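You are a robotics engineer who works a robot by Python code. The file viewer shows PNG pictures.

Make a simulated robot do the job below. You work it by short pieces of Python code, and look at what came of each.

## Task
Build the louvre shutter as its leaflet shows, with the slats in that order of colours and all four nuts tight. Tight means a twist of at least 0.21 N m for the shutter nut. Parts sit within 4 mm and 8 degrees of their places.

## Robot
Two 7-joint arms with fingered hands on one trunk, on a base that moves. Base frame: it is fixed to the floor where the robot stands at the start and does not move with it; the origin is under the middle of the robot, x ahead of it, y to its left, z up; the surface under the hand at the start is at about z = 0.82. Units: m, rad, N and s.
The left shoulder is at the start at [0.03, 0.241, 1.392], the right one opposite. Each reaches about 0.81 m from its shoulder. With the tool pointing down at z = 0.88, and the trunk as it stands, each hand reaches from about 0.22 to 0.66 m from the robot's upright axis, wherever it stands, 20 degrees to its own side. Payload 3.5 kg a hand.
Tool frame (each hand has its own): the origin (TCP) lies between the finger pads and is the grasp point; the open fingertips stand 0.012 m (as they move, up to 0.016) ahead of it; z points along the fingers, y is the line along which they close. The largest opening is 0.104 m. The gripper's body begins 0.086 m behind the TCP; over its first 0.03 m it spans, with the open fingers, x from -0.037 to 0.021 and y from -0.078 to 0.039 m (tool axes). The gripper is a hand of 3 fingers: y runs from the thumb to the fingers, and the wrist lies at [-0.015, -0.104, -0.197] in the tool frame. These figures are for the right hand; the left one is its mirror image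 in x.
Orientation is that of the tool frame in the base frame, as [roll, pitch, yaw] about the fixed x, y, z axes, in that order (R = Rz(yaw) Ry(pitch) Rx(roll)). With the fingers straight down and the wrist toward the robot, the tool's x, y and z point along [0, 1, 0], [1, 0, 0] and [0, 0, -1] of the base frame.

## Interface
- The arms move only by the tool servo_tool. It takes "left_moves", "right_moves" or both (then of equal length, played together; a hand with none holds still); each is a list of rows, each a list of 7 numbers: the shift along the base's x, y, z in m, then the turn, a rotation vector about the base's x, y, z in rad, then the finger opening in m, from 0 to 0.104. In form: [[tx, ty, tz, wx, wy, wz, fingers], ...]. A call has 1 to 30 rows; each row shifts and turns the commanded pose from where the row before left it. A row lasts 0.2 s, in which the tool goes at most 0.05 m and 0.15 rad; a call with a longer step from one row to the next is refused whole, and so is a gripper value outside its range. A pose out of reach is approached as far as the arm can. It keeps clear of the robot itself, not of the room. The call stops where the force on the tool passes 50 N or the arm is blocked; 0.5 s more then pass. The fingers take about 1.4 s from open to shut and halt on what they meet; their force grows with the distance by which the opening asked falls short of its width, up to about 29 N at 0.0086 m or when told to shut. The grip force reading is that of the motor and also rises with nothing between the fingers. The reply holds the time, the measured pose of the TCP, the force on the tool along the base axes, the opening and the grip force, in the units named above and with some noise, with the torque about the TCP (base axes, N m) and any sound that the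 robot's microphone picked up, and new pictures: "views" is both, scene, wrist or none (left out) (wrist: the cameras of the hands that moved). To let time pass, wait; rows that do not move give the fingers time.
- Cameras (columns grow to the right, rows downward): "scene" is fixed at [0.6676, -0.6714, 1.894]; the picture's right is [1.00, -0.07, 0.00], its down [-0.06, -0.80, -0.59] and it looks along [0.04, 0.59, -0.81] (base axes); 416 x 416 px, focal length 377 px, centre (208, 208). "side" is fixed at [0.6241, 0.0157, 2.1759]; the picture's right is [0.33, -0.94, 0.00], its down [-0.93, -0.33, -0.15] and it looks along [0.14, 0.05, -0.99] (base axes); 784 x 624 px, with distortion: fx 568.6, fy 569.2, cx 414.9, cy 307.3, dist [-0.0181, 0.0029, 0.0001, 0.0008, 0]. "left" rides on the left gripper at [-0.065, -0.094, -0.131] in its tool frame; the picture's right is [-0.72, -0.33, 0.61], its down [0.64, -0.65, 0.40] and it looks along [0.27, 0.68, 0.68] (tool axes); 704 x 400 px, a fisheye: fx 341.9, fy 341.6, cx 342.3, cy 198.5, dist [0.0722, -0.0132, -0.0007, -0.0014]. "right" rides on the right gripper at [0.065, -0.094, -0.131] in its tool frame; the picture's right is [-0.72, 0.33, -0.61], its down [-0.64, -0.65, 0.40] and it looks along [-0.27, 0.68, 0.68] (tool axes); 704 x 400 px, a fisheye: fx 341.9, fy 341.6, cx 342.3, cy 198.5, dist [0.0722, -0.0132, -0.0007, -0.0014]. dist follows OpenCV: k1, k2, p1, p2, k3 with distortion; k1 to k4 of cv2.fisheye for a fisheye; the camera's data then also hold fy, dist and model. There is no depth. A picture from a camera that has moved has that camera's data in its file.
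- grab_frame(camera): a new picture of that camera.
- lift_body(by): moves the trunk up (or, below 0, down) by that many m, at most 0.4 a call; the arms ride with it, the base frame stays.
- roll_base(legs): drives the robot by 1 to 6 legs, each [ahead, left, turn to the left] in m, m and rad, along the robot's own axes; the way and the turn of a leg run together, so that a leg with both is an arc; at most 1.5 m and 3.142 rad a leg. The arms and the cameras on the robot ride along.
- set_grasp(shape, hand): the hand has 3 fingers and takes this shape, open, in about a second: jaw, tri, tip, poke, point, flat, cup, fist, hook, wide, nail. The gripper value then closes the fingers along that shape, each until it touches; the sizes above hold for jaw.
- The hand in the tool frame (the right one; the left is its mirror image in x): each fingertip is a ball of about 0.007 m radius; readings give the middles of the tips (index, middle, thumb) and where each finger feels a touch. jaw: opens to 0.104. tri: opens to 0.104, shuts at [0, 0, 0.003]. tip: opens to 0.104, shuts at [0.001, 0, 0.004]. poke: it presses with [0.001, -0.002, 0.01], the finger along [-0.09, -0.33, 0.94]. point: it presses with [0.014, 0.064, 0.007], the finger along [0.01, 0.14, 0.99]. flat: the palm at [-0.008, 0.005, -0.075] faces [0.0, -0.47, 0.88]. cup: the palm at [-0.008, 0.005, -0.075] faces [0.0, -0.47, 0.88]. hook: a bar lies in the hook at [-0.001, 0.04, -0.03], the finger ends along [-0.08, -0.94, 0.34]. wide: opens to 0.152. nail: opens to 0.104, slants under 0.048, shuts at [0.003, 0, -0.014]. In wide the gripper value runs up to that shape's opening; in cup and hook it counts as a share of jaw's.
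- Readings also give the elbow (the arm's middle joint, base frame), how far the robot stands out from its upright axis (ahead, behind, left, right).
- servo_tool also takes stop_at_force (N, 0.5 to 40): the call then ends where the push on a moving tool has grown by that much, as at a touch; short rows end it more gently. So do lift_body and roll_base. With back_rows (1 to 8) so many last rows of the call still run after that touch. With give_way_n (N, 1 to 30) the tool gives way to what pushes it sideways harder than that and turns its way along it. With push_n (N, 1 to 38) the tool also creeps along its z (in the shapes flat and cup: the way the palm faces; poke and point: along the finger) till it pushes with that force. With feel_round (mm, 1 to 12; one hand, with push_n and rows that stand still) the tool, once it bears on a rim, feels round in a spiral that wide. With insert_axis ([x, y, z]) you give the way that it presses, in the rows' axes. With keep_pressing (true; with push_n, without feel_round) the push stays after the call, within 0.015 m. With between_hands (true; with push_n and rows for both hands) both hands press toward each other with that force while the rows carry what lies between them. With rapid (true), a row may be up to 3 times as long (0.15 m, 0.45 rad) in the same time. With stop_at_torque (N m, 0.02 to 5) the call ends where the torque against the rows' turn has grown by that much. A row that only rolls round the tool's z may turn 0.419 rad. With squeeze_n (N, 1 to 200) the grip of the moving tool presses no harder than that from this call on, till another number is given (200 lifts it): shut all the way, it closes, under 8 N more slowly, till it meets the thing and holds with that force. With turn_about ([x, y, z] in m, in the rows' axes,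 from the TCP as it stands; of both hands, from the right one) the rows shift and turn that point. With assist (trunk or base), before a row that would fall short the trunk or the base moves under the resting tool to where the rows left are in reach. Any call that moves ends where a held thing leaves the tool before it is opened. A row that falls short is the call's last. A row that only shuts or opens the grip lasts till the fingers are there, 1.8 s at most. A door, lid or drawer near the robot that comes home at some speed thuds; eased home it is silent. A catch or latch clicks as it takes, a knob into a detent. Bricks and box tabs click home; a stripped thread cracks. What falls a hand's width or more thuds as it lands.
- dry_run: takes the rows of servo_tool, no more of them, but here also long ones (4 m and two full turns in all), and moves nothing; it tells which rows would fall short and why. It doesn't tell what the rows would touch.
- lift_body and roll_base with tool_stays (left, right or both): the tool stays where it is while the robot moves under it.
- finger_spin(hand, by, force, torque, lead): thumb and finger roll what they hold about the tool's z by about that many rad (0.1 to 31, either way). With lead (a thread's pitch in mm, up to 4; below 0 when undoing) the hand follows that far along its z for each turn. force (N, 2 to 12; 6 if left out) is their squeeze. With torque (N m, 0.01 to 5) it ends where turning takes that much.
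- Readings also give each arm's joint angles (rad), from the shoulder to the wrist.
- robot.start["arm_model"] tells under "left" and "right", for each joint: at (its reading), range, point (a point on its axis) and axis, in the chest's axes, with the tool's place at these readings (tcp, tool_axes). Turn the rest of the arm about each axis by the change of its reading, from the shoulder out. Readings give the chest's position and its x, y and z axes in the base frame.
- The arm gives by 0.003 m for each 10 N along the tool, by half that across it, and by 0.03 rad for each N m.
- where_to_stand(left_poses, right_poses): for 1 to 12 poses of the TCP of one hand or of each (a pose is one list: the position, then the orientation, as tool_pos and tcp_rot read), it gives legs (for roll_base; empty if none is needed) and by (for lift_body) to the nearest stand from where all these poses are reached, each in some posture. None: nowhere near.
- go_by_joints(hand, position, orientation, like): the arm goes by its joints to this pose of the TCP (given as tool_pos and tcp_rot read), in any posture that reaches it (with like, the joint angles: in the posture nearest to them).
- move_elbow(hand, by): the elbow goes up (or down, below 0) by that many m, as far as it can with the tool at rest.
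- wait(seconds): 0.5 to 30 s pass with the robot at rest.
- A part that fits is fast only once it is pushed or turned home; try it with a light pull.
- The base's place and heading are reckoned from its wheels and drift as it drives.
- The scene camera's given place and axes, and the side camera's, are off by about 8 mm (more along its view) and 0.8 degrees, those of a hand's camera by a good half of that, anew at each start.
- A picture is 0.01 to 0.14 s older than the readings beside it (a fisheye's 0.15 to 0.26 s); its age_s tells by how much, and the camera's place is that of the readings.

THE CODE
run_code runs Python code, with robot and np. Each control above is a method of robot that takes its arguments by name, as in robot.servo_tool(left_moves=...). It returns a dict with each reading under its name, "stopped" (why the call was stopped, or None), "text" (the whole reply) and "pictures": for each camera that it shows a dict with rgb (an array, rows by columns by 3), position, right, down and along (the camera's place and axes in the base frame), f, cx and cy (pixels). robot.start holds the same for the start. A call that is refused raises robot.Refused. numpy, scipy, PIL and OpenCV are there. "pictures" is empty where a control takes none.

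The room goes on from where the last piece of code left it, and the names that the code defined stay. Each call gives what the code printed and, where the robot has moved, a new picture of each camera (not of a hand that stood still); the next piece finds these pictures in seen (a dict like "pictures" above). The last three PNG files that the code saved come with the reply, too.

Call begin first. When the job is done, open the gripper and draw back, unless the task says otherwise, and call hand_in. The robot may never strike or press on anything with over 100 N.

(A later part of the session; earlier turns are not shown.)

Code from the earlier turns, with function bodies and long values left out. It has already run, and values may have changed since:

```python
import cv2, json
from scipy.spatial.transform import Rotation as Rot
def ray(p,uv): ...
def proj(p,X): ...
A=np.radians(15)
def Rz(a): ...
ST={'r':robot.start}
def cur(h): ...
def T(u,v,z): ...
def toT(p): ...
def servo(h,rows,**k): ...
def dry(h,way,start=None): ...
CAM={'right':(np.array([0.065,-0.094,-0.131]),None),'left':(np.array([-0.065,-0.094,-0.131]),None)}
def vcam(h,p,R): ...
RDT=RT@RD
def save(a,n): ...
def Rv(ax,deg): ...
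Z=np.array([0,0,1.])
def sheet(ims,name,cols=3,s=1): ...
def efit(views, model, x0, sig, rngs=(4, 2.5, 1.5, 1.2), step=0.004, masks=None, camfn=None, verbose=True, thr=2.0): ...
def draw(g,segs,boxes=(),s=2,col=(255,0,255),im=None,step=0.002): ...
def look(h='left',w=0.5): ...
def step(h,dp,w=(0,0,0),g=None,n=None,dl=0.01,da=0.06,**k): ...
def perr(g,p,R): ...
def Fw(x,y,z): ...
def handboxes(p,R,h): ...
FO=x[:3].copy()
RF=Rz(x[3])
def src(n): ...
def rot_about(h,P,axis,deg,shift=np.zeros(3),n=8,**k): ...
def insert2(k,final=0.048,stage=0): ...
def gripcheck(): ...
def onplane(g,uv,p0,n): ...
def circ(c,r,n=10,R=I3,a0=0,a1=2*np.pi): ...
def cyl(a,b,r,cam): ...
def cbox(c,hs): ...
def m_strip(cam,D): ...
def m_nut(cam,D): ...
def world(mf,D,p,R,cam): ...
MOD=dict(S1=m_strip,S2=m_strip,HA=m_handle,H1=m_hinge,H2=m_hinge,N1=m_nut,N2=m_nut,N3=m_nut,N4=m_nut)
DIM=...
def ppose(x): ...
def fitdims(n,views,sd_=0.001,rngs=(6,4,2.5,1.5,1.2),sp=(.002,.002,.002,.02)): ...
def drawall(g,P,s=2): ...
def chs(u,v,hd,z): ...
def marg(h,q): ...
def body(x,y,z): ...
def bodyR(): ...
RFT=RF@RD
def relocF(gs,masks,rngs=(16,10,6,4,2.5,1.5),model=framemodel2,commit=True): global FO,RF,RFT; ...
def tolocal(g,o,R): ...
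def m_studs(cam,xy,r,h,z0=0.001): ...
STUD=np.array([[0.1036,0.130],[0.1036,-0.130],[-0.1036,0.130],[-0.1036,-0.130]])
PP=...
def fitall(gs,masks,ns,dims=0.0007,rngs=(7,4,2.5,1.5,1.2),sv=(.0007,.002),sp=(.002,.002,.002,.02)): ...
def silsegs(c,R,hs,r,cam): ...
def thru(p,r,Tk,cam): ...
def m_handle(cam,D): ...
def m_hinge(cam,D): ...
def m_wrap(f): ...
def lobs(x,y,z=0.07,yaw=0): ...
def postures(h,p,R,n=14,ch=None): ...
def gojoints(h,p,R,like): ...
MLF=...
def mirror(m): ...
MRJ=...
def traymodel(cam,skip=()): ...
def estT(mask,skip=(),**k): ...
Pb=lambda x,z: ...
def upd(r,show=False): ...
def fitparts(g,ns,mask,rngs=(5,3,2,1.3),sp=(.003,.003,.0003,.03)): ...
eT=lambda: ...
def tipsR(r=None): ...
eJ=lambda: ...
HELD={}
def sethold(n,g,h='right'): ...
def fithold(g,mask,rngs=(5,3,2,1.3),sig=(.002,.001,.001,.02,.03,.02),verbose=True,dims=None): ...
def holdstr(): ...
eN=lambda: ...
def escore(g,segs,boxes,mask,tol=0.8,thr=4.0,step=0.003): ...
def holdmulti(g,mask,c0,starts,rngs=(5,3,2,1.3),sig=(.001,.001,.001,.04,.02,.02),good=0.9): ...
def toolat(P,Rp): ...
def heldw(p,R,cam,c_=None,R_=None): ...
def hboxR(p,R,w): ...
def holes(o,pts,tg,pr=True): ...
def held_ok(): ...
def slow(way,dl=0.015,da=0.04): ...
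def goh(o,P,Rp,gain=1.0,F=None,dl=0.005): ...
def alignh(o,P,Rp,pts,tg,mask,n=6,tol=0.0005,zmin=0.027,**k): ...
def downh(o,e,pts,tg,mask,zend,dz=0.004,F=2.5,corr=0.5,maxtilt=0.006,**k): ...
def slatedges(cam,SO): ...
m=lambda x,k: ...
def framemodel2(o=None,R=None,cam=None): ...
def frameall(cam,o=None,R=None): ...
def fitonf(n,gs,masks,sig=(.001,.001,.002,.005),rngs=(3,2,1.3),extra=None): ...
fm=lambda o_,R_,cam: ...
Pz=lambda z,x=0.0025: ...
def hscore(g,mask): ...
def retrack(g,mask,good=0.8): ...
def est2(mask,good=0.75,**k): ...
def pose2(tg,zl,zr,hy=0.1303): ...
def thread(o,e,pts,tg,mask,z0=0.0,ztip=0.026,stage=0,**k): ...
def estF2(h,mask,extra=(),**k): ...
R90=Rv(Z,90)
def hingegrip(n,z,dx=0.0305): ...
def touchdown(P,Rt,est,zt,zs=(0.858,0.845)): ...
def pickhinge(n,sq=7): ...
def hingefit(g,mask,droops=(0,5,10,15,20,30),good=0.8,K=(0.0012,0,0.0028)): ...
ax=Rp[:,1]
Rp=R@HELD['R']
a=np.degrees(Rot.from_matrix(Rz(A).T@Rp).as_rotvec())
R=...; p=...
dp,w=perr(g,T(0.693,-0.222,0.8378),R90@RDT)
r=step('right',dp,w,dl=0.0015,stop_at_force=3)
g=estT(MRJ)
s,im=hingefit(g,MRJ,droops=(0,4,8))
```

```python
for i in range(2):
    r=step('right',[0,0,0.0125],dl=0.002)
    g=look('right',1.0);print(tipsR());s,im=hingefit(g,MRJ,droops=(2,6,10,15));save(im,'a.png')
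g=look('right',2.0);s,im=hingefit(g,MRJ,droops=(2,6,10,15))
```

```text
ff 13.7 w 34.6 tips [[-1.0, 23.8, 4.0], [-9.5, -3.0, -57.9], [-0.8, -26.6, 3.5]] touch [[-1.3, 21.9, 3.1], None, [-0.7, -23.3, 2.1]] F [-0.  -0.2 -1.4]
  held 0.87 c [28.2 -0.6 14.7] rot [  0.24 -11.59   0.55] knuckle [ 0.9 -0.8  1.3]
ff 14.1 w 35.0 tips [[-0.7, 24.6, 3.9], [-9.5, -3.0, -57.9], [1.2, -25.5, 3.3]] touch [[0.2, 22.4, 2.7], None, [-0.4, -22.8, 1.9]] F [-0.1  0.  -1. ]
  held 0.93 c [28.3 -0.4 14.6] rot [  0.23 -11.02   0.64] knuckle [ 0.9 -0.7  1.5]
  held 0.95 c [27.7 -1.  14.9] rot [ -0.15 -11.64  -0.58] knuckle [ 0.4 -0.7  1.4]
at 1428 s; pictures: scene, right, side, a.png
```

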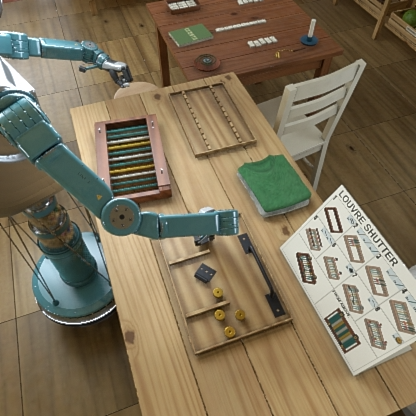

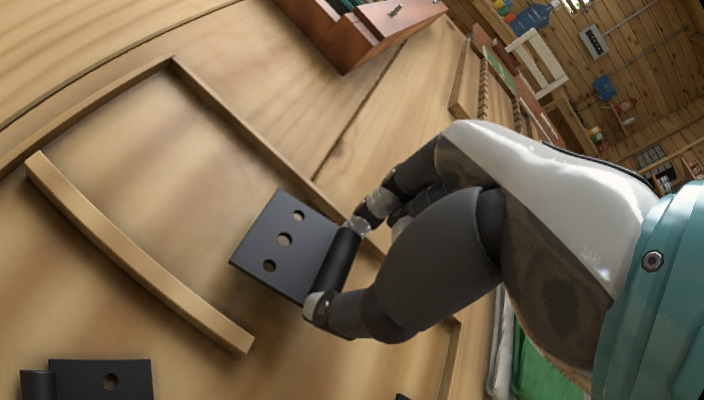

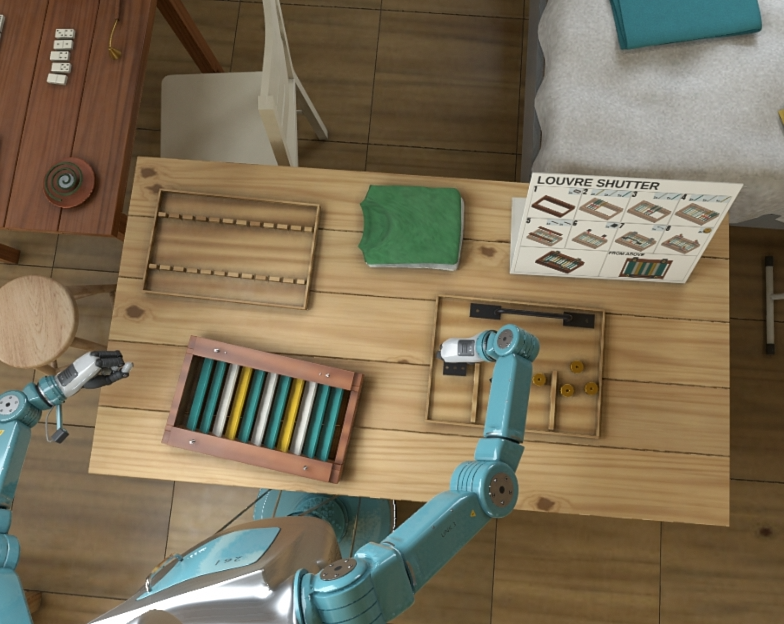

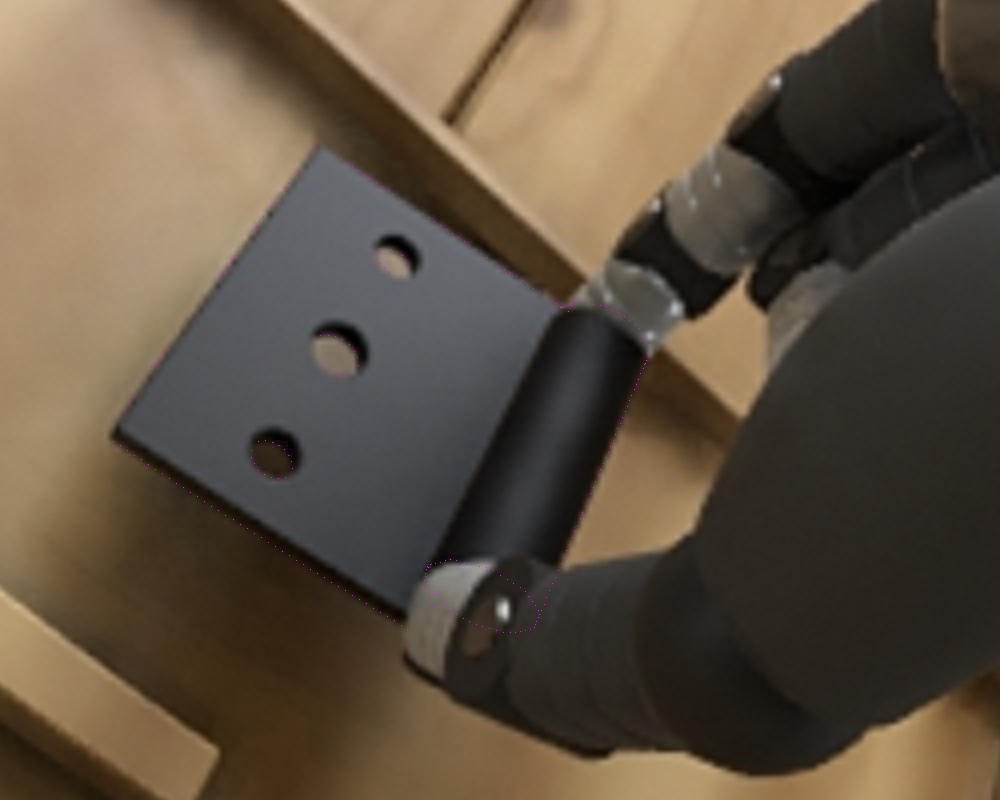

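```python
HELD['cgood']=HELD['c'].copy();HELD['rgood']=np.degrees(Rot.from_matrix(HELD['R']@HELD['R0'].T).as_rotvec())
p,R=toolat(Fw(0.1036,0.13,0.045),RF)
print(RF.T@(p-FO),Fw(0,0,0))
slow([(T(0.69,-0.22,0.93),R90@RDT),(T(0.66,-0.08,0.96),R90@RFT),(Fw(0.133,0,0.10),R)])
g=look('right');s,im=hingefit(g,MRJ,droops=(12,16,8,20));print(tipsR())
p,R=toolat(Fw(0.1036,0.13,0.045),RF)
slow([(p+Z*0.03,R),(p,R)])
HP1=[(0,0,0),(0,-0.018,0)];TG1=[(0.1036,0.13),(0.1036,0.112)]
g=look('right');s,im=hingefit(g,MRJ,droops=(12,16,8,20))
o=est2(MRJ,sig=(.001,.001,.001,.02,.03,.02));e=holes(o,HP1,TG1);sheet(o['ims'],'a.png',1)
```

```text
[0.1338 0.1307 0.054 ] [0.4727 0.3424 0.8666]
move right err 0.0043 0.005 right T [ 0.6885 -0.2165  0.932 ] rpy [-3.138 -0.002 -2.882] F [ 0.1  0.2 -1.4] w 0.0344 ff 14.3 q [0.07, 1.051, 0.108, 1.222, 1.684, -1.504, -1.599]
  held 0.95 c [28.5 -1.  14.5] rot [ 0.89 -9.85 -1.31] knuckle [ 0.8 -0.1  1.9]
ff 14.0 w 35.0 tips [[0.0, 25.6, 4.3], [-9.5, -3.0, -57.9], [-0.3, -25.2, 3.5]] touch [[0.1, 22.9, 3.0], None, [-0.3, -22.0, 2.4]] F [ 0.2  0.2 -1. ]
  held 0.88 c [28.8 -1.1 14.1] rot [  1.15 -11.04  -0.27] knuckle [ 1.4 -0.7  1. ]
  [0.85 0.37] holes [[0.8, 0.9, 43.7], [0.3, 0.9, 43.6]] rot [ 0.1 -1.3 -1.6] | c [28.9 -1.2 14. ] rot [  1.19 -10.29  -0.33] F [-0.2  0.5 -0.6]
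at 1441 s; pictures: scene, right, side, a.png
```

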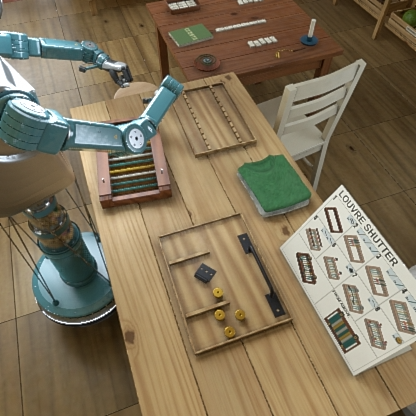

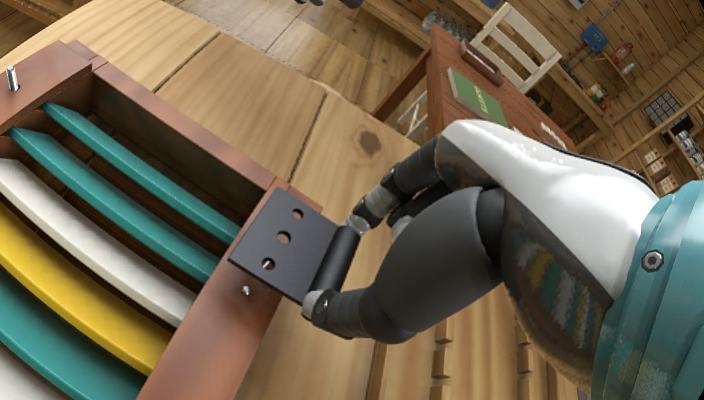

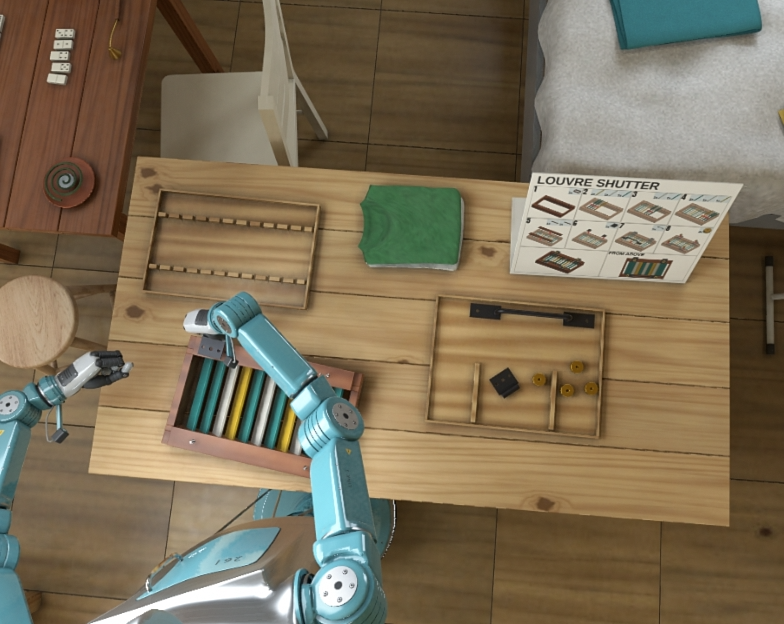

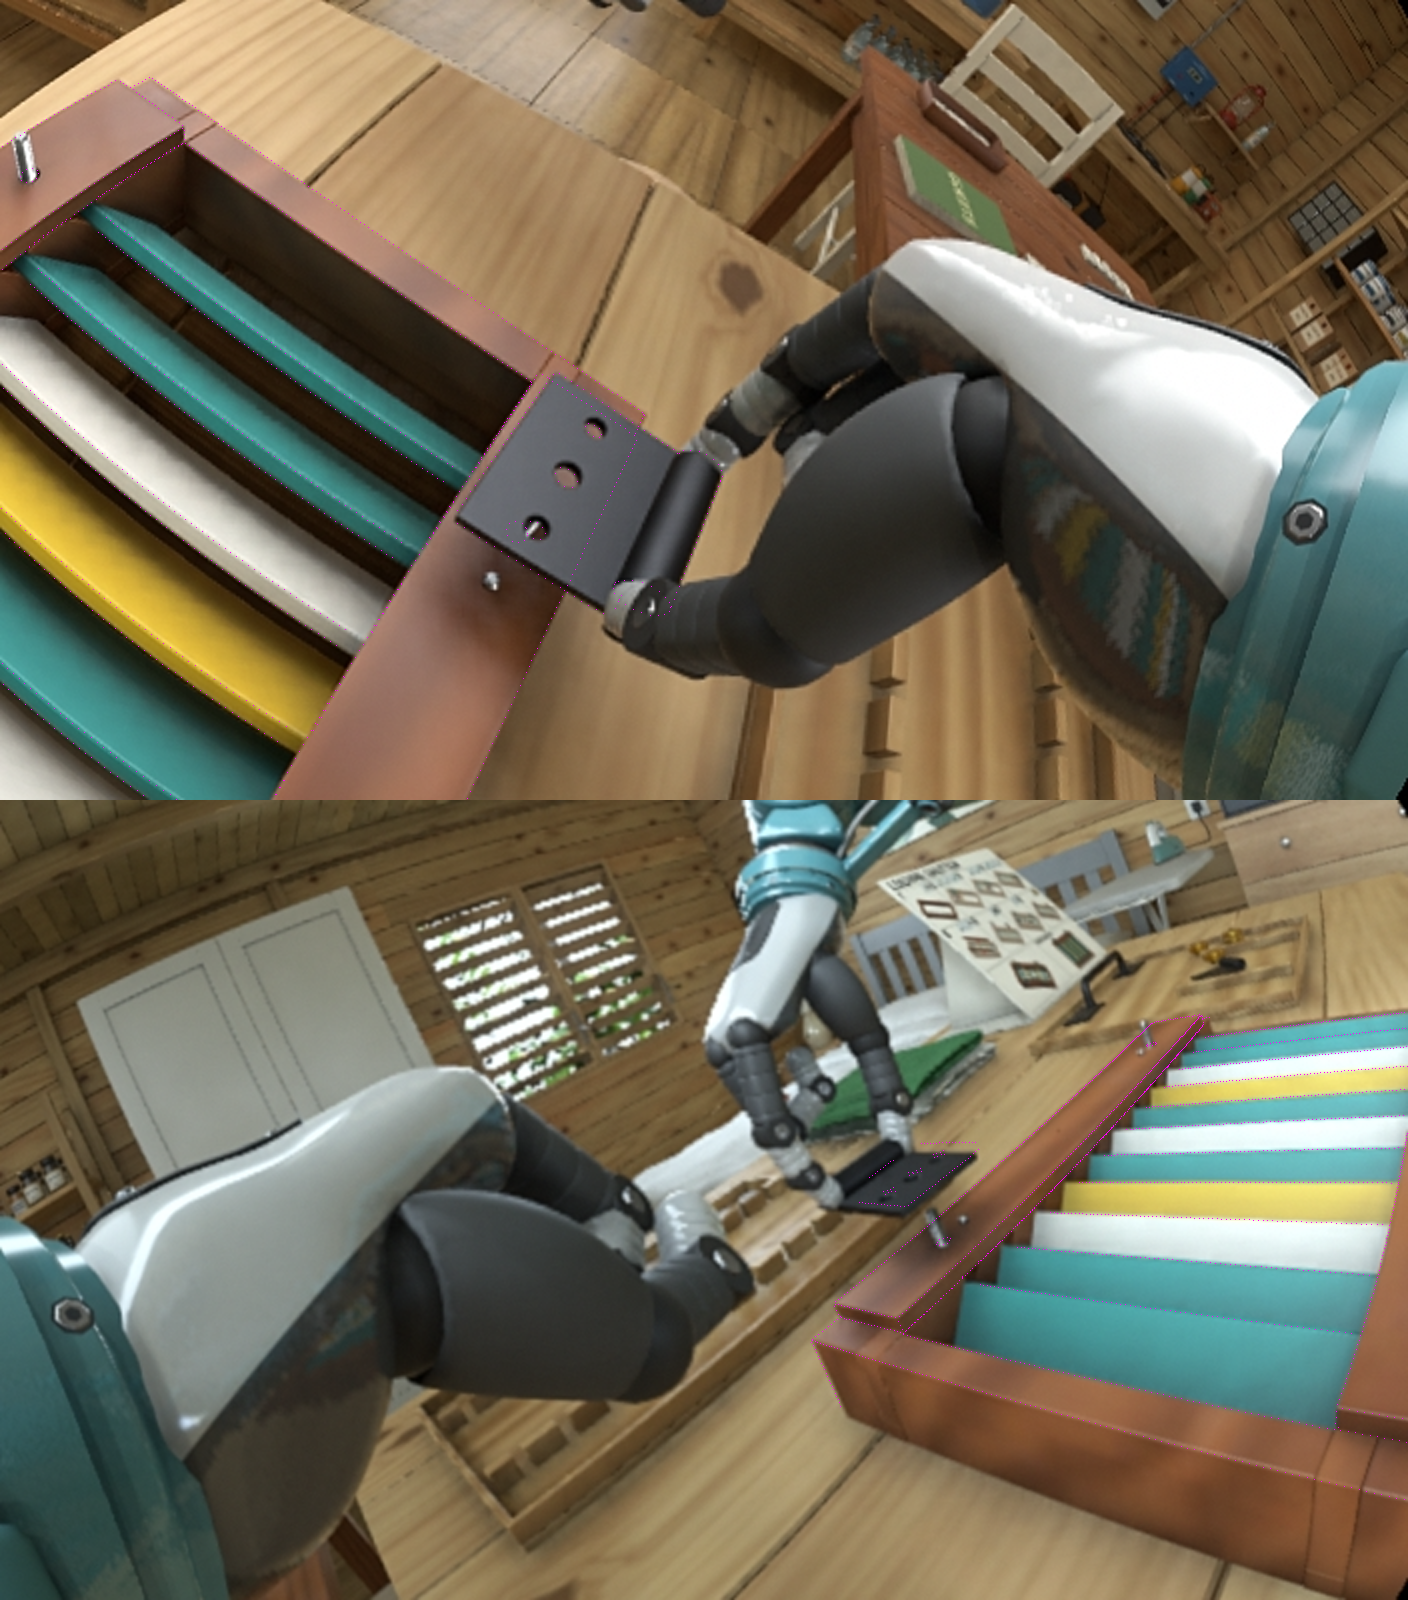

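```python
o=est2(MRJ,rngs=(8,6,4,3,2,1.3),sig=(.0015,.0015,.0015,.02,.03,.02));e=holes(o,HP1,TG1)
def zz(o,P,half=(70,50),s=8):
    ims=[]
    for g in o['gs']:
        u=proj(g,P[None])[0];FM=frameall(g['position']);S,B=heldw(o['p'],o['R'],g['position'],o['c'],o['Rh'])
        im=draw(g,np.r_[S,FM[0]],B+FM[1],s=s,step=0.0007);x0=int(max(0,(u[0]-half[0])*s));y0=int(max(0,(u[1]-half[1])*s));c=im[y0:y0+2*half[1]*s,x0:x0+2*half[0]*s]
        ims.append(np.pad(c,((0,2*half[1]*s-c.shape[0]),(0,2*half[0]*s-c.shape[1]),(0,0))))
    return np.vstack(ims)
save(zz(o,o['P']-Z*0.01),'a.png')
print([ (toT(g['p']-cur(h)[0])*1000).round(1) for g,h in zip([o],['right'])])
```

```text
held 0.88 c [28.9 -1.1 14.1] rot [  1.09 -11.07  -0.26]
  [0.55 0.69] holes [[0.8, 4.2, 40.1], [0.4, 4.2, 40.3]] rot [-0.5 -1.1 -1.4] | c [28.4  2.1 17.6] rot [  1.88 -10.11  -0.48] F [-0.  -0.2 -1. ]
[array([ 0.2, -0.1,  1.1])]
at 1442 s; pictures: scene, side, a.png
```

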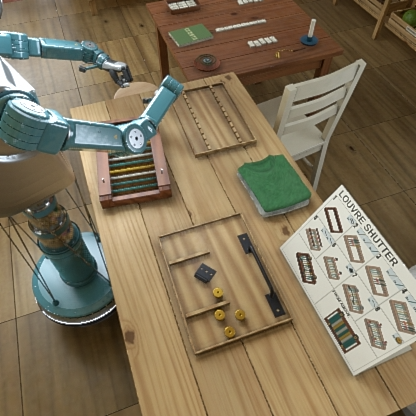

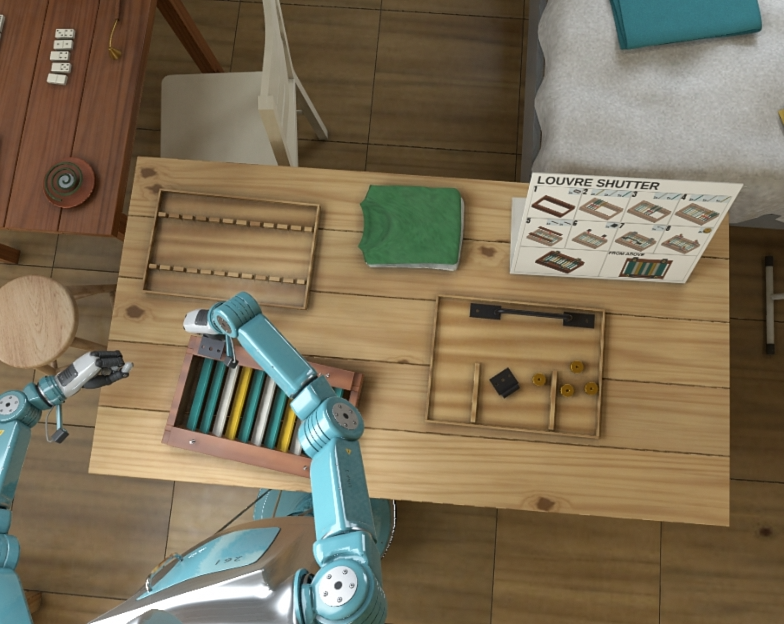

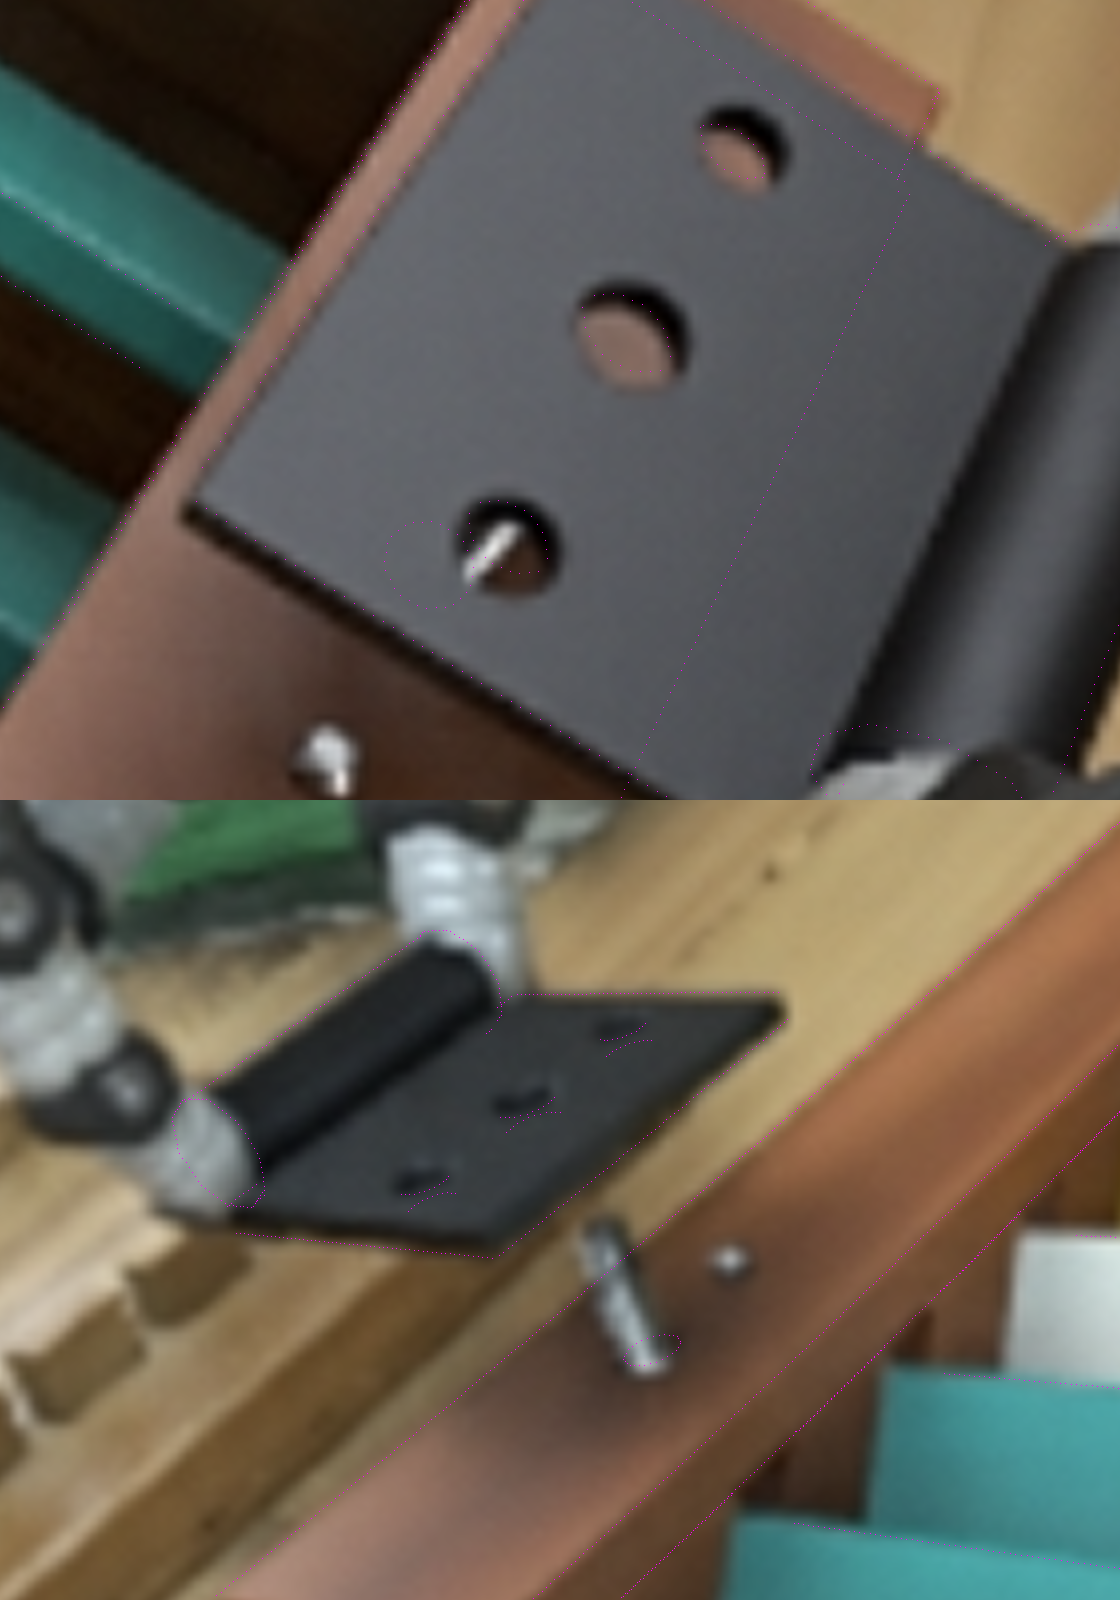

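```python
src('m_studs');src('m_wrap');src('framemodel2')
def zz2(gs,mf,P,half=(70,50),s=8):
    ims=[]
    for k,g in enumerate(gs):
        u=proj(g,P[None])[0];S,B=mf(k)
        im=draw(g,S,B,s=s,step=0.0003);x0=int(max(0,(u[0]-half[0])*s));y0=int(max(0,(u[1]-half[1])*s));c=im[y0:y0+2*half[1]*s,x0:x0+2*half[0]*s]
        ims.append(np.pad(c,((0,2*half[1]*s-c.shape[0]),(0,2*half[0]*s-c.shape[1]),(0,0))))
    return np.vstack(ims)
def jointdim(o,c0,R0,mask,sigD,rngs=(5,3,2,1.3)):
    gs=o['gs'];n=HELD['n'];D0=np.array(DIM[n]);nd=len(D0);FM=[frameall(g['position']) for g in gs];ms=[mask,MLF]
    ps=[(o['p'],o['R'])]+[(g['position']-g['R']@CAM['left'][0],g['R']) for g in gs[1:]]
    HB=[handboxes(*cur('left'),'left'),hboxR(o['p'],o['R'],ST['r']['right_gripper_width'])]
    def hp(x,k): return ps[k][0]+x[6+6*k:9+6*k],Rot.from_rotvec(x[9+6*k:12+6*k]).as_matrix()@ps[k][1]
    def hm(x,k):
        p,R=hp(x,0);return world(MOD[n],D0+x[18:],p+R@(c0+x[:3]),R@Rot.from_rotvec(x[3:6]).as_matrix()@R0,gs[k]['position'])
    def m(x,k): S,B=hm(x,k);return np.r_[S,FM[k][0]],B+FM[k][1]+HB[k]
    cf=lambda x,k:dict(vcam(gs[k]['hand'],*hp(x,k)),rgb=gs[k]['rgb'],f32b=gs[k]['f32b'])
    x,sd=efit(gs,m,np.zeros(18+nd),np.r_[[.001,.001,.0015,.02,.03,.02],([.002]*3+[.005]*3)*2,sigD],rngs=rngs,step=0.002,masks=ms,camfn=cf)
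    print('c',((c0+x[:3])*1000).round(1),'cams',(x[6:18]*1000).round(1),'D',((D0+x[18:])*1000).round(2),[round(escore(cf(x,k),hm(x,k)[0],m(x,k)[1],ms[k]),2) for k in range(2)])
    p,R=hp(x,0);print('hole',(RF.T@(p+R@(c0+x[:3])-FO)*1000).round(1))
    return x,[cf(x,k) for k in range(2)],lambda k:m(x,k)
x,cs,mf=jointdim(o,np.array([0.0287,0.0003,0.0155]),HELD['R'],MRJ,[.0007]*11)
save(zz2(cs,mf,o['P']-Z*0.01),'a.png')
```

```text
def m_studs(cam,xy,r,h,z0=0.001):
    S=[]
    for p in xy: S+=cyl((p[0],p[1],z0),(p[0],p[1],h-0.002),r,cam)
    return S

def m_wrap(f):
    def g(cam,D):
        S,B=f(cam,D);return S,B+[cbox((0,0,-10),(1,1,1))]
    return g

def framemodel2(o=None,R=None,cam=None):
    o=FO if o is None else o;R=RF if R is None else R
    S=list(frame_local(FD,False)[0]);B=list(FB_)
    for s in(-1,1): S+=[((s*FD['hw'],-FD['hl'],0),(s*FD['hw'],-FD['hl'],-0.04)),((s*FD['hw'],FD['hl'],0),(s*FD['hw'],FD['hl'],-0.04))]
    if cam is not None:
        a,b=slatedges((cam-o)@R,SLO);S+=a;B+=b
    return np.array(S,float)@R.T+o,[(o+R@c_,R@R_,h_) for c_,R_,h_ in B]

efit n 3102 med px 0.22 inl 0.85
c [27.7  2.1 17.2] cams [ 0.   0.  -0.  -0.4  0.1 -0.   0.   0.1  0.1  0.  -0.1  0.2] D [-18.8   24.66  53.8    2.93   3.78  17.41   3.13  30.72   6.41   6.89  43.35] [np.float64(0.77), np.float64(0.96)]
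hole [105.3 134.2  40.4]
at 1442 s; pictures: a.png
```

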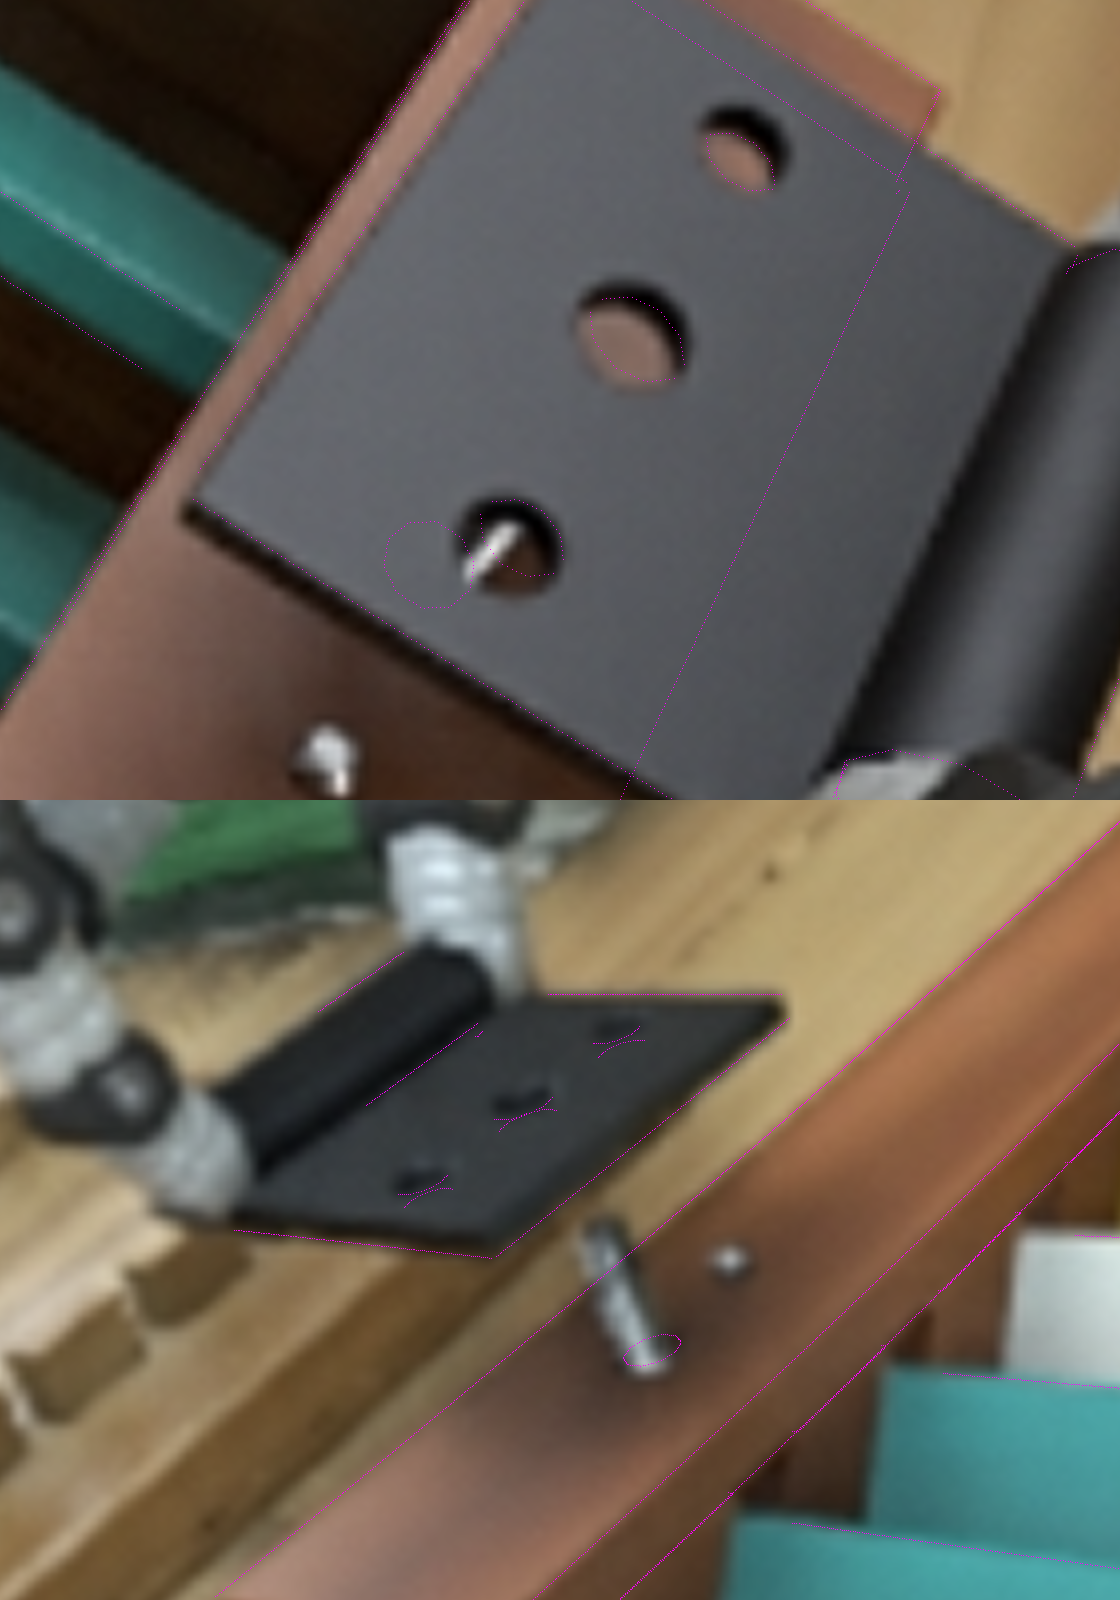

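```python
def m_hinge2(cam,D):
    S,B=m_hinge(cam,D);x0,x1,W,Tk,hr=D[:5];e=0.0007
    B=B+[cbox(((x0+e-hr-0.003)/2,0,Tk/2),((-hr-0.003-x0-e)/2,W/2-e,Tk/2-e)),cbox(((x1-e+hr+0.003)/2,0,Tk/2),((x1-e-hr-0.003)/2,W/2-e,Tk/2-e))]
    return S,B+[cbox((0,0,-10),(1,1,1))]
MOD['H1']=MOD['H2']=m_hinge2
def studsegs(cam,which=(0,1,2,3),z0=0.008):
    c=(cam-FO)@RF;S=[]
    for i in which:
        p=STUD[i];S+=cyl((p[0],p[1],z0),(p[0],p[1],0.026),0.0025,c)+circ((p[0],p[1],0.026),0.0025,12)
        if i<2:
            y=np.sign(p[1])*0.112;S+=cyl((p[0],y,0.008),(p[0],y,0.012),0.002,c)+circ((p[0],y,0.012),0.002,12)
    return np.array(S,float)@RF.T+FO
def zz3(o,P=None,half=(60,45),s=8):
    def mf(k):
        g=o['gs'][k];FM=frameall(g['position']);S,B=heldw(o['p'],o['R'],g['position'],o['c'],o['Rh'])
        return np.r_[S,FM[0],studsegs(g['position'])],B+FM[1]
    return zz2(o['gs'],mf,o['P']-Z*0.004 if P is None else P,half,s)
HELD['c']=np.array([0.0282,0.0015,0.0168]);HELD['cgood']=HELD['c'].copy()
o=est2(MRJ,good=0.5,sig=(.001,.001,.001,.02,.03,.02));e=holes(o,HP1,TG1)
goh(o,Fw(0.1036,0.131,0.032),RF,F=3,dl=0.003)
o=est2(MRJ,good=0.5,sig=(.001,.001,.001,.02,.03,.02));e=holes(o,HP1,TG1)
save(zz3(o),'a.png')
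```

```text
[0.56 0.70] holes [[0.8, 4.2, 40.1], [0.4, 4.2, 40.3]] rot [-0.5 -1.2 -1.4] | c [28.4  2.1 17.6] rot [  1.8  -10.2   -0.48] F [ 0.1 -0.  -1.1]
  [0.63 0.71] holes [[-1.5, 0.7, 31.5], [-1.5, 0.7, 31.7]] rot [-0.7 -0.5 -0. ] | c [28.9  1.8 17.3] rot [  2.27 -10.72  -0.23] F [ 0.3  0.1 -1.1]
at 1444 s; pictures: scene, right, side, a.png
```

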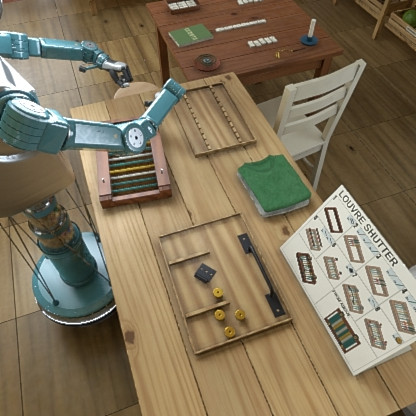

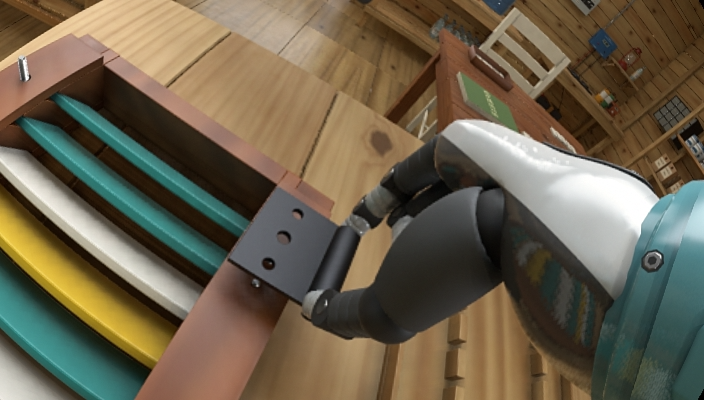

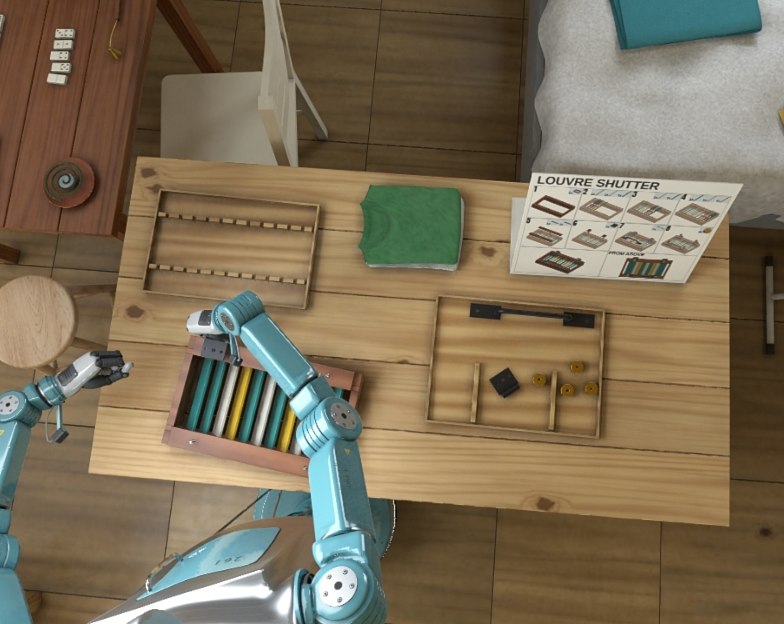

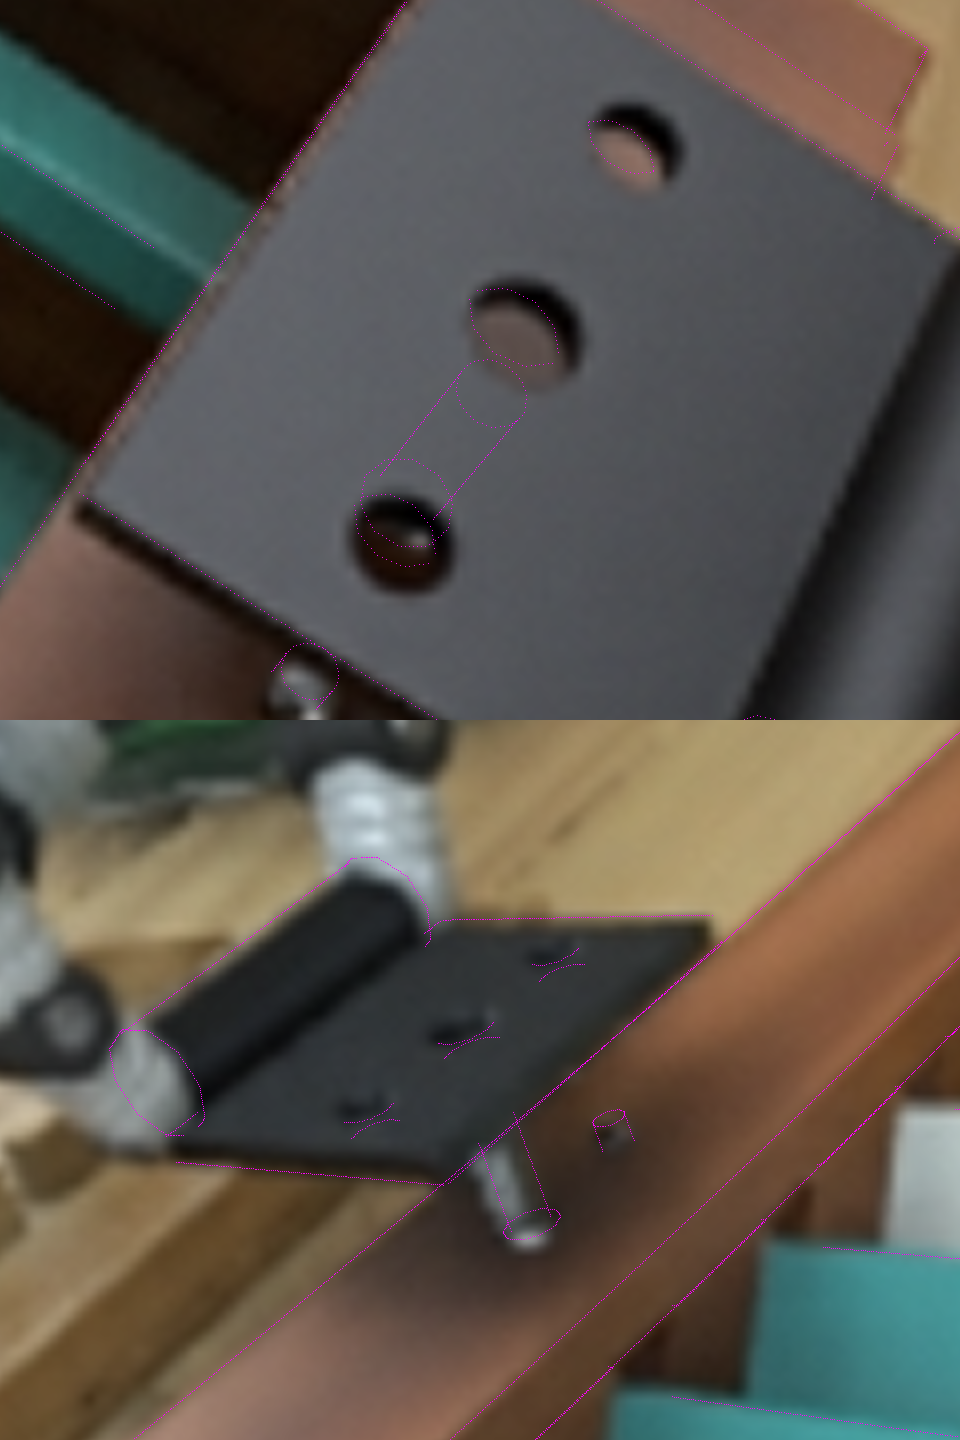

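```python
def holecent(g,P,r=9,s=6):
    u=proj(g,P[None])[0];x0,y0=int(u[0]-r-4),int(u[1]-r-4);c=g['rgb'][y0:y0+2*r+9,x0:x0+2*r+9].astype(np.float32)
    c=cv2.resize(c,None,fx=s,fy=s,interpolation=cv2.INTER_CUBIC);H=c.shape[0];yy,xx=np.mgrid[:H,:H];cu=(u-[x0,y0]+0.5)*s-0.5
    rr=np.hypot(xx-cu[0],yy-cu[1])/s;ring=(rr>r+1.5)&(rr<r+3.5)
    Am=np.c_[np.ones(ring.sum()),xx[ring],yy[ring]];co=np.linalg.lstsq(Am,c[ring],rcond=None)[0];bg=(np.stack([np.ones_like(xx),xx,yy],-1)@co)
    d=c-bg;lum=d.mean(2);chroma=(d[...,0]-d[...,2])
    m=((lum<-30)|(chroma>14)|(lum>35))&(rr<r+2);m=cv2.morphologyEx(m.astype(np.uint8),cv2.MORPH_CLOSE,np.ones((9,9),np.uint8))
    cs=max(cv2.findContours(m,cv2.RETR_EXTERNAL,cv2.CHAIN_APPROX_NONE)[0],key=cv2.contourArea);hull=cv2.convexHull(cs);M=cv2.moments(hull);cc=np.array([M['m10'],M['m01']])/M['m00']
    im=c.clip(0,255).astype(np.uint8).copy();cv2.polylines(im,[hull],True,(255,0,255),1)
    return (cc+0.5)/s-0.5+[x0,y0],np.sqrt(M['m00']/np.pi)/s,im
def onz(g,u,z):
    d=ray(g,u)[0];pf=(np.array(g['position'])-FO)@RF;df=d@RF;return pf+df*(z-pf[2])/df[2]
g=o['gs'][0];ims=[]
for y in (0.018,0,-0.018):
    P=o['P']+o['Rp']@np.array([0,y,0.0033]);u,r,im=holecent(g,P);ims.append(im);zf=(RF.T@(P-FO))[2]
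    print(u.round(2),round(r,2),'model',proj(g,P[None])[0].round(2),(onz(g,u,zf)*1000).round(2))
save(cv2.resize(np.hstack(ims),None,fx=2,fy=2),'a.png')
gl=o['gs'][1];u=proj(gl,o['P'][None])[0];x0,y0=int(u[0]-30),int(u[1]-25)
c=gl['rgb'][y0:y0+65,x0:x0+75].astype(np.float32);c=(255*(c/160).clip(0,1)**0.8).astype(np.uint8);save(cv2.resize(c,None,fx=14,fy=14,interpolation=cv2.INTER_CUBIC),'b.png');print(x0,y0)
print((RF.T@(gl['position']-FO)*1000).round(1),(RF.T@(g['position']-FO)*1000).round(1))
```

```text
[297.37 213.56] 5.6 model [296.63 211.93] [102.88 148.07  34.56]
[283.7  236.58] 6.81 model [283.16 234.67] [102.8  129.92  34.79]
[268.1  263.31] 6.57 model [268.06 260.4 ] [102.77 111.38  35.02]
433 173
[-116.7  333.9  149.7] [ 90.2  28.4 183. ]
at 1444 s; pictures: a.png, b.png
```

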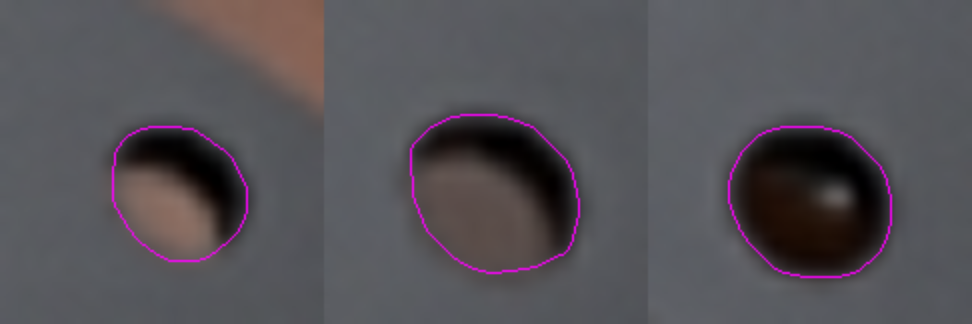

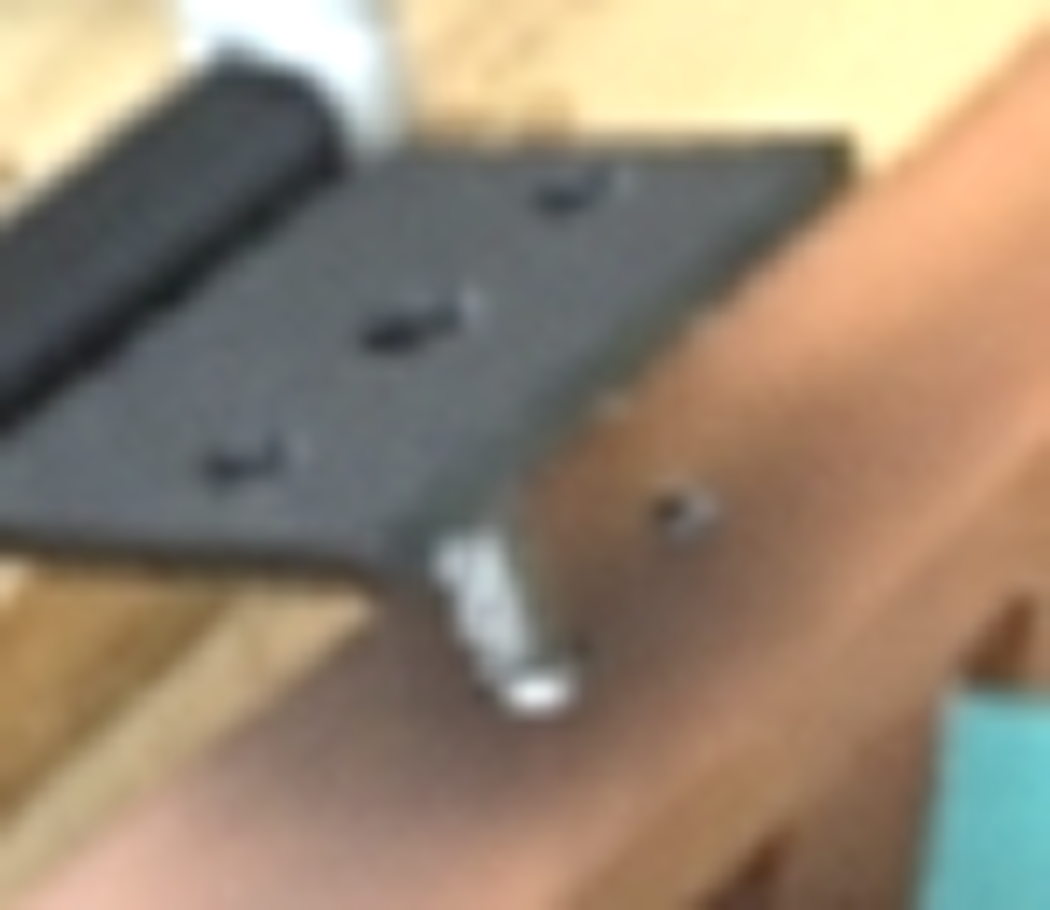

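```python
def tri2(gs,us):
    Am=np.zeros((3,3));b=np.zeros(3);D=[]
    for g_,u in zip(gs,us):
        d=ray(g_,np.array(u,float))[0];d/=np.linalg.norm(d);M=np.eye(3)-np.outer(d,d);Am+=M;b+=M@g_['position'];D.append(M)
    P=np.linalg.solve(Am,b);return (RF.T@(P-FO)*1000).round(2),[round(np.linalg.norm(M@(P-g_['position']))*1000,2) for M,g_ in zip(D,gs)]
for ur,ul in [((297.37,213.56),(252,460)),((283.7,236.58),(422,320)),((268.1,263.31),(578,192))]:
    print(tri2(o['gs'],[ur,np.array(ul)/14-0.5+[433,173]]))
print((onz(gl,np.array([532,672])/14-0.5+[433,173],0.008)*1000).round(1),(onz(gl,np.array([682,505])/14-0.5+[433,173],0.011)*1000).round(1))
```

```text
(array([102.85, 148.01,  34.58]), [np.float64(0.04), np.float64(0.04)])
(array([102.83, 130.  ,  34.71]), [np.float64(0.03), np.float64(0.03)])
(array([103.03, 111.88,  34.49]), [np.float64(0.27), np.float64(0.27)])
[104.  130.5   8. ] [102.5 113.3  11. ]
at 1444 s; pictures: none, as the robot has not moved
```

```python
def hhole(sy=1,show=True):
    o=est2(MRJ,good=0.4,sig=(.001,.001,.001,.02,.03,.02));g=o['gs'][0];E=[]
    for y in (0.018,0,-0.018):
        P=o['P']+o['Rp']@np.array([0,y,0.0033]);u,r,im=holecent(g,P);E.append(onz(g,u,(RF.T@(P-FO))[2]))
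    E=np.array(E)-[0.1036,sy*0.1302,0.0033];E[:,1]-=[0.018,0,-0.018]
    print('  sc',np.round(o['sc'],2),'holes',(E*1000).round(1).tolist(),'rot',np.degrees(Rot.from_matrix(RF.T@o['Rp']).as_rotvec()).round(1),holdstr(),'F',(RF.T@np.array(ST['r']['right_mean force'])).round(1))
    if show: save(zz3(o),'a.png')
    return o,E
step('right',RF@np.array([0.0008,0.0002,-0.003]),dl=0.002,stop_at_force=2.5);o,E=hhole()
```

```text
sc [0.56 0.86] holes [[-0.4, 0.9, 29.0], [-0.5, 0.7, 29.2], [-0.6, 0.2, 29.4]] rot [-0.6 -0.2  0.1] c [29.2  1.8 17.3] rot [  2.16 -10.42  -0.4 ] F [-0.1 -0.1 -1.6]
at 1445 s; pictures: scene, side, a.png
```

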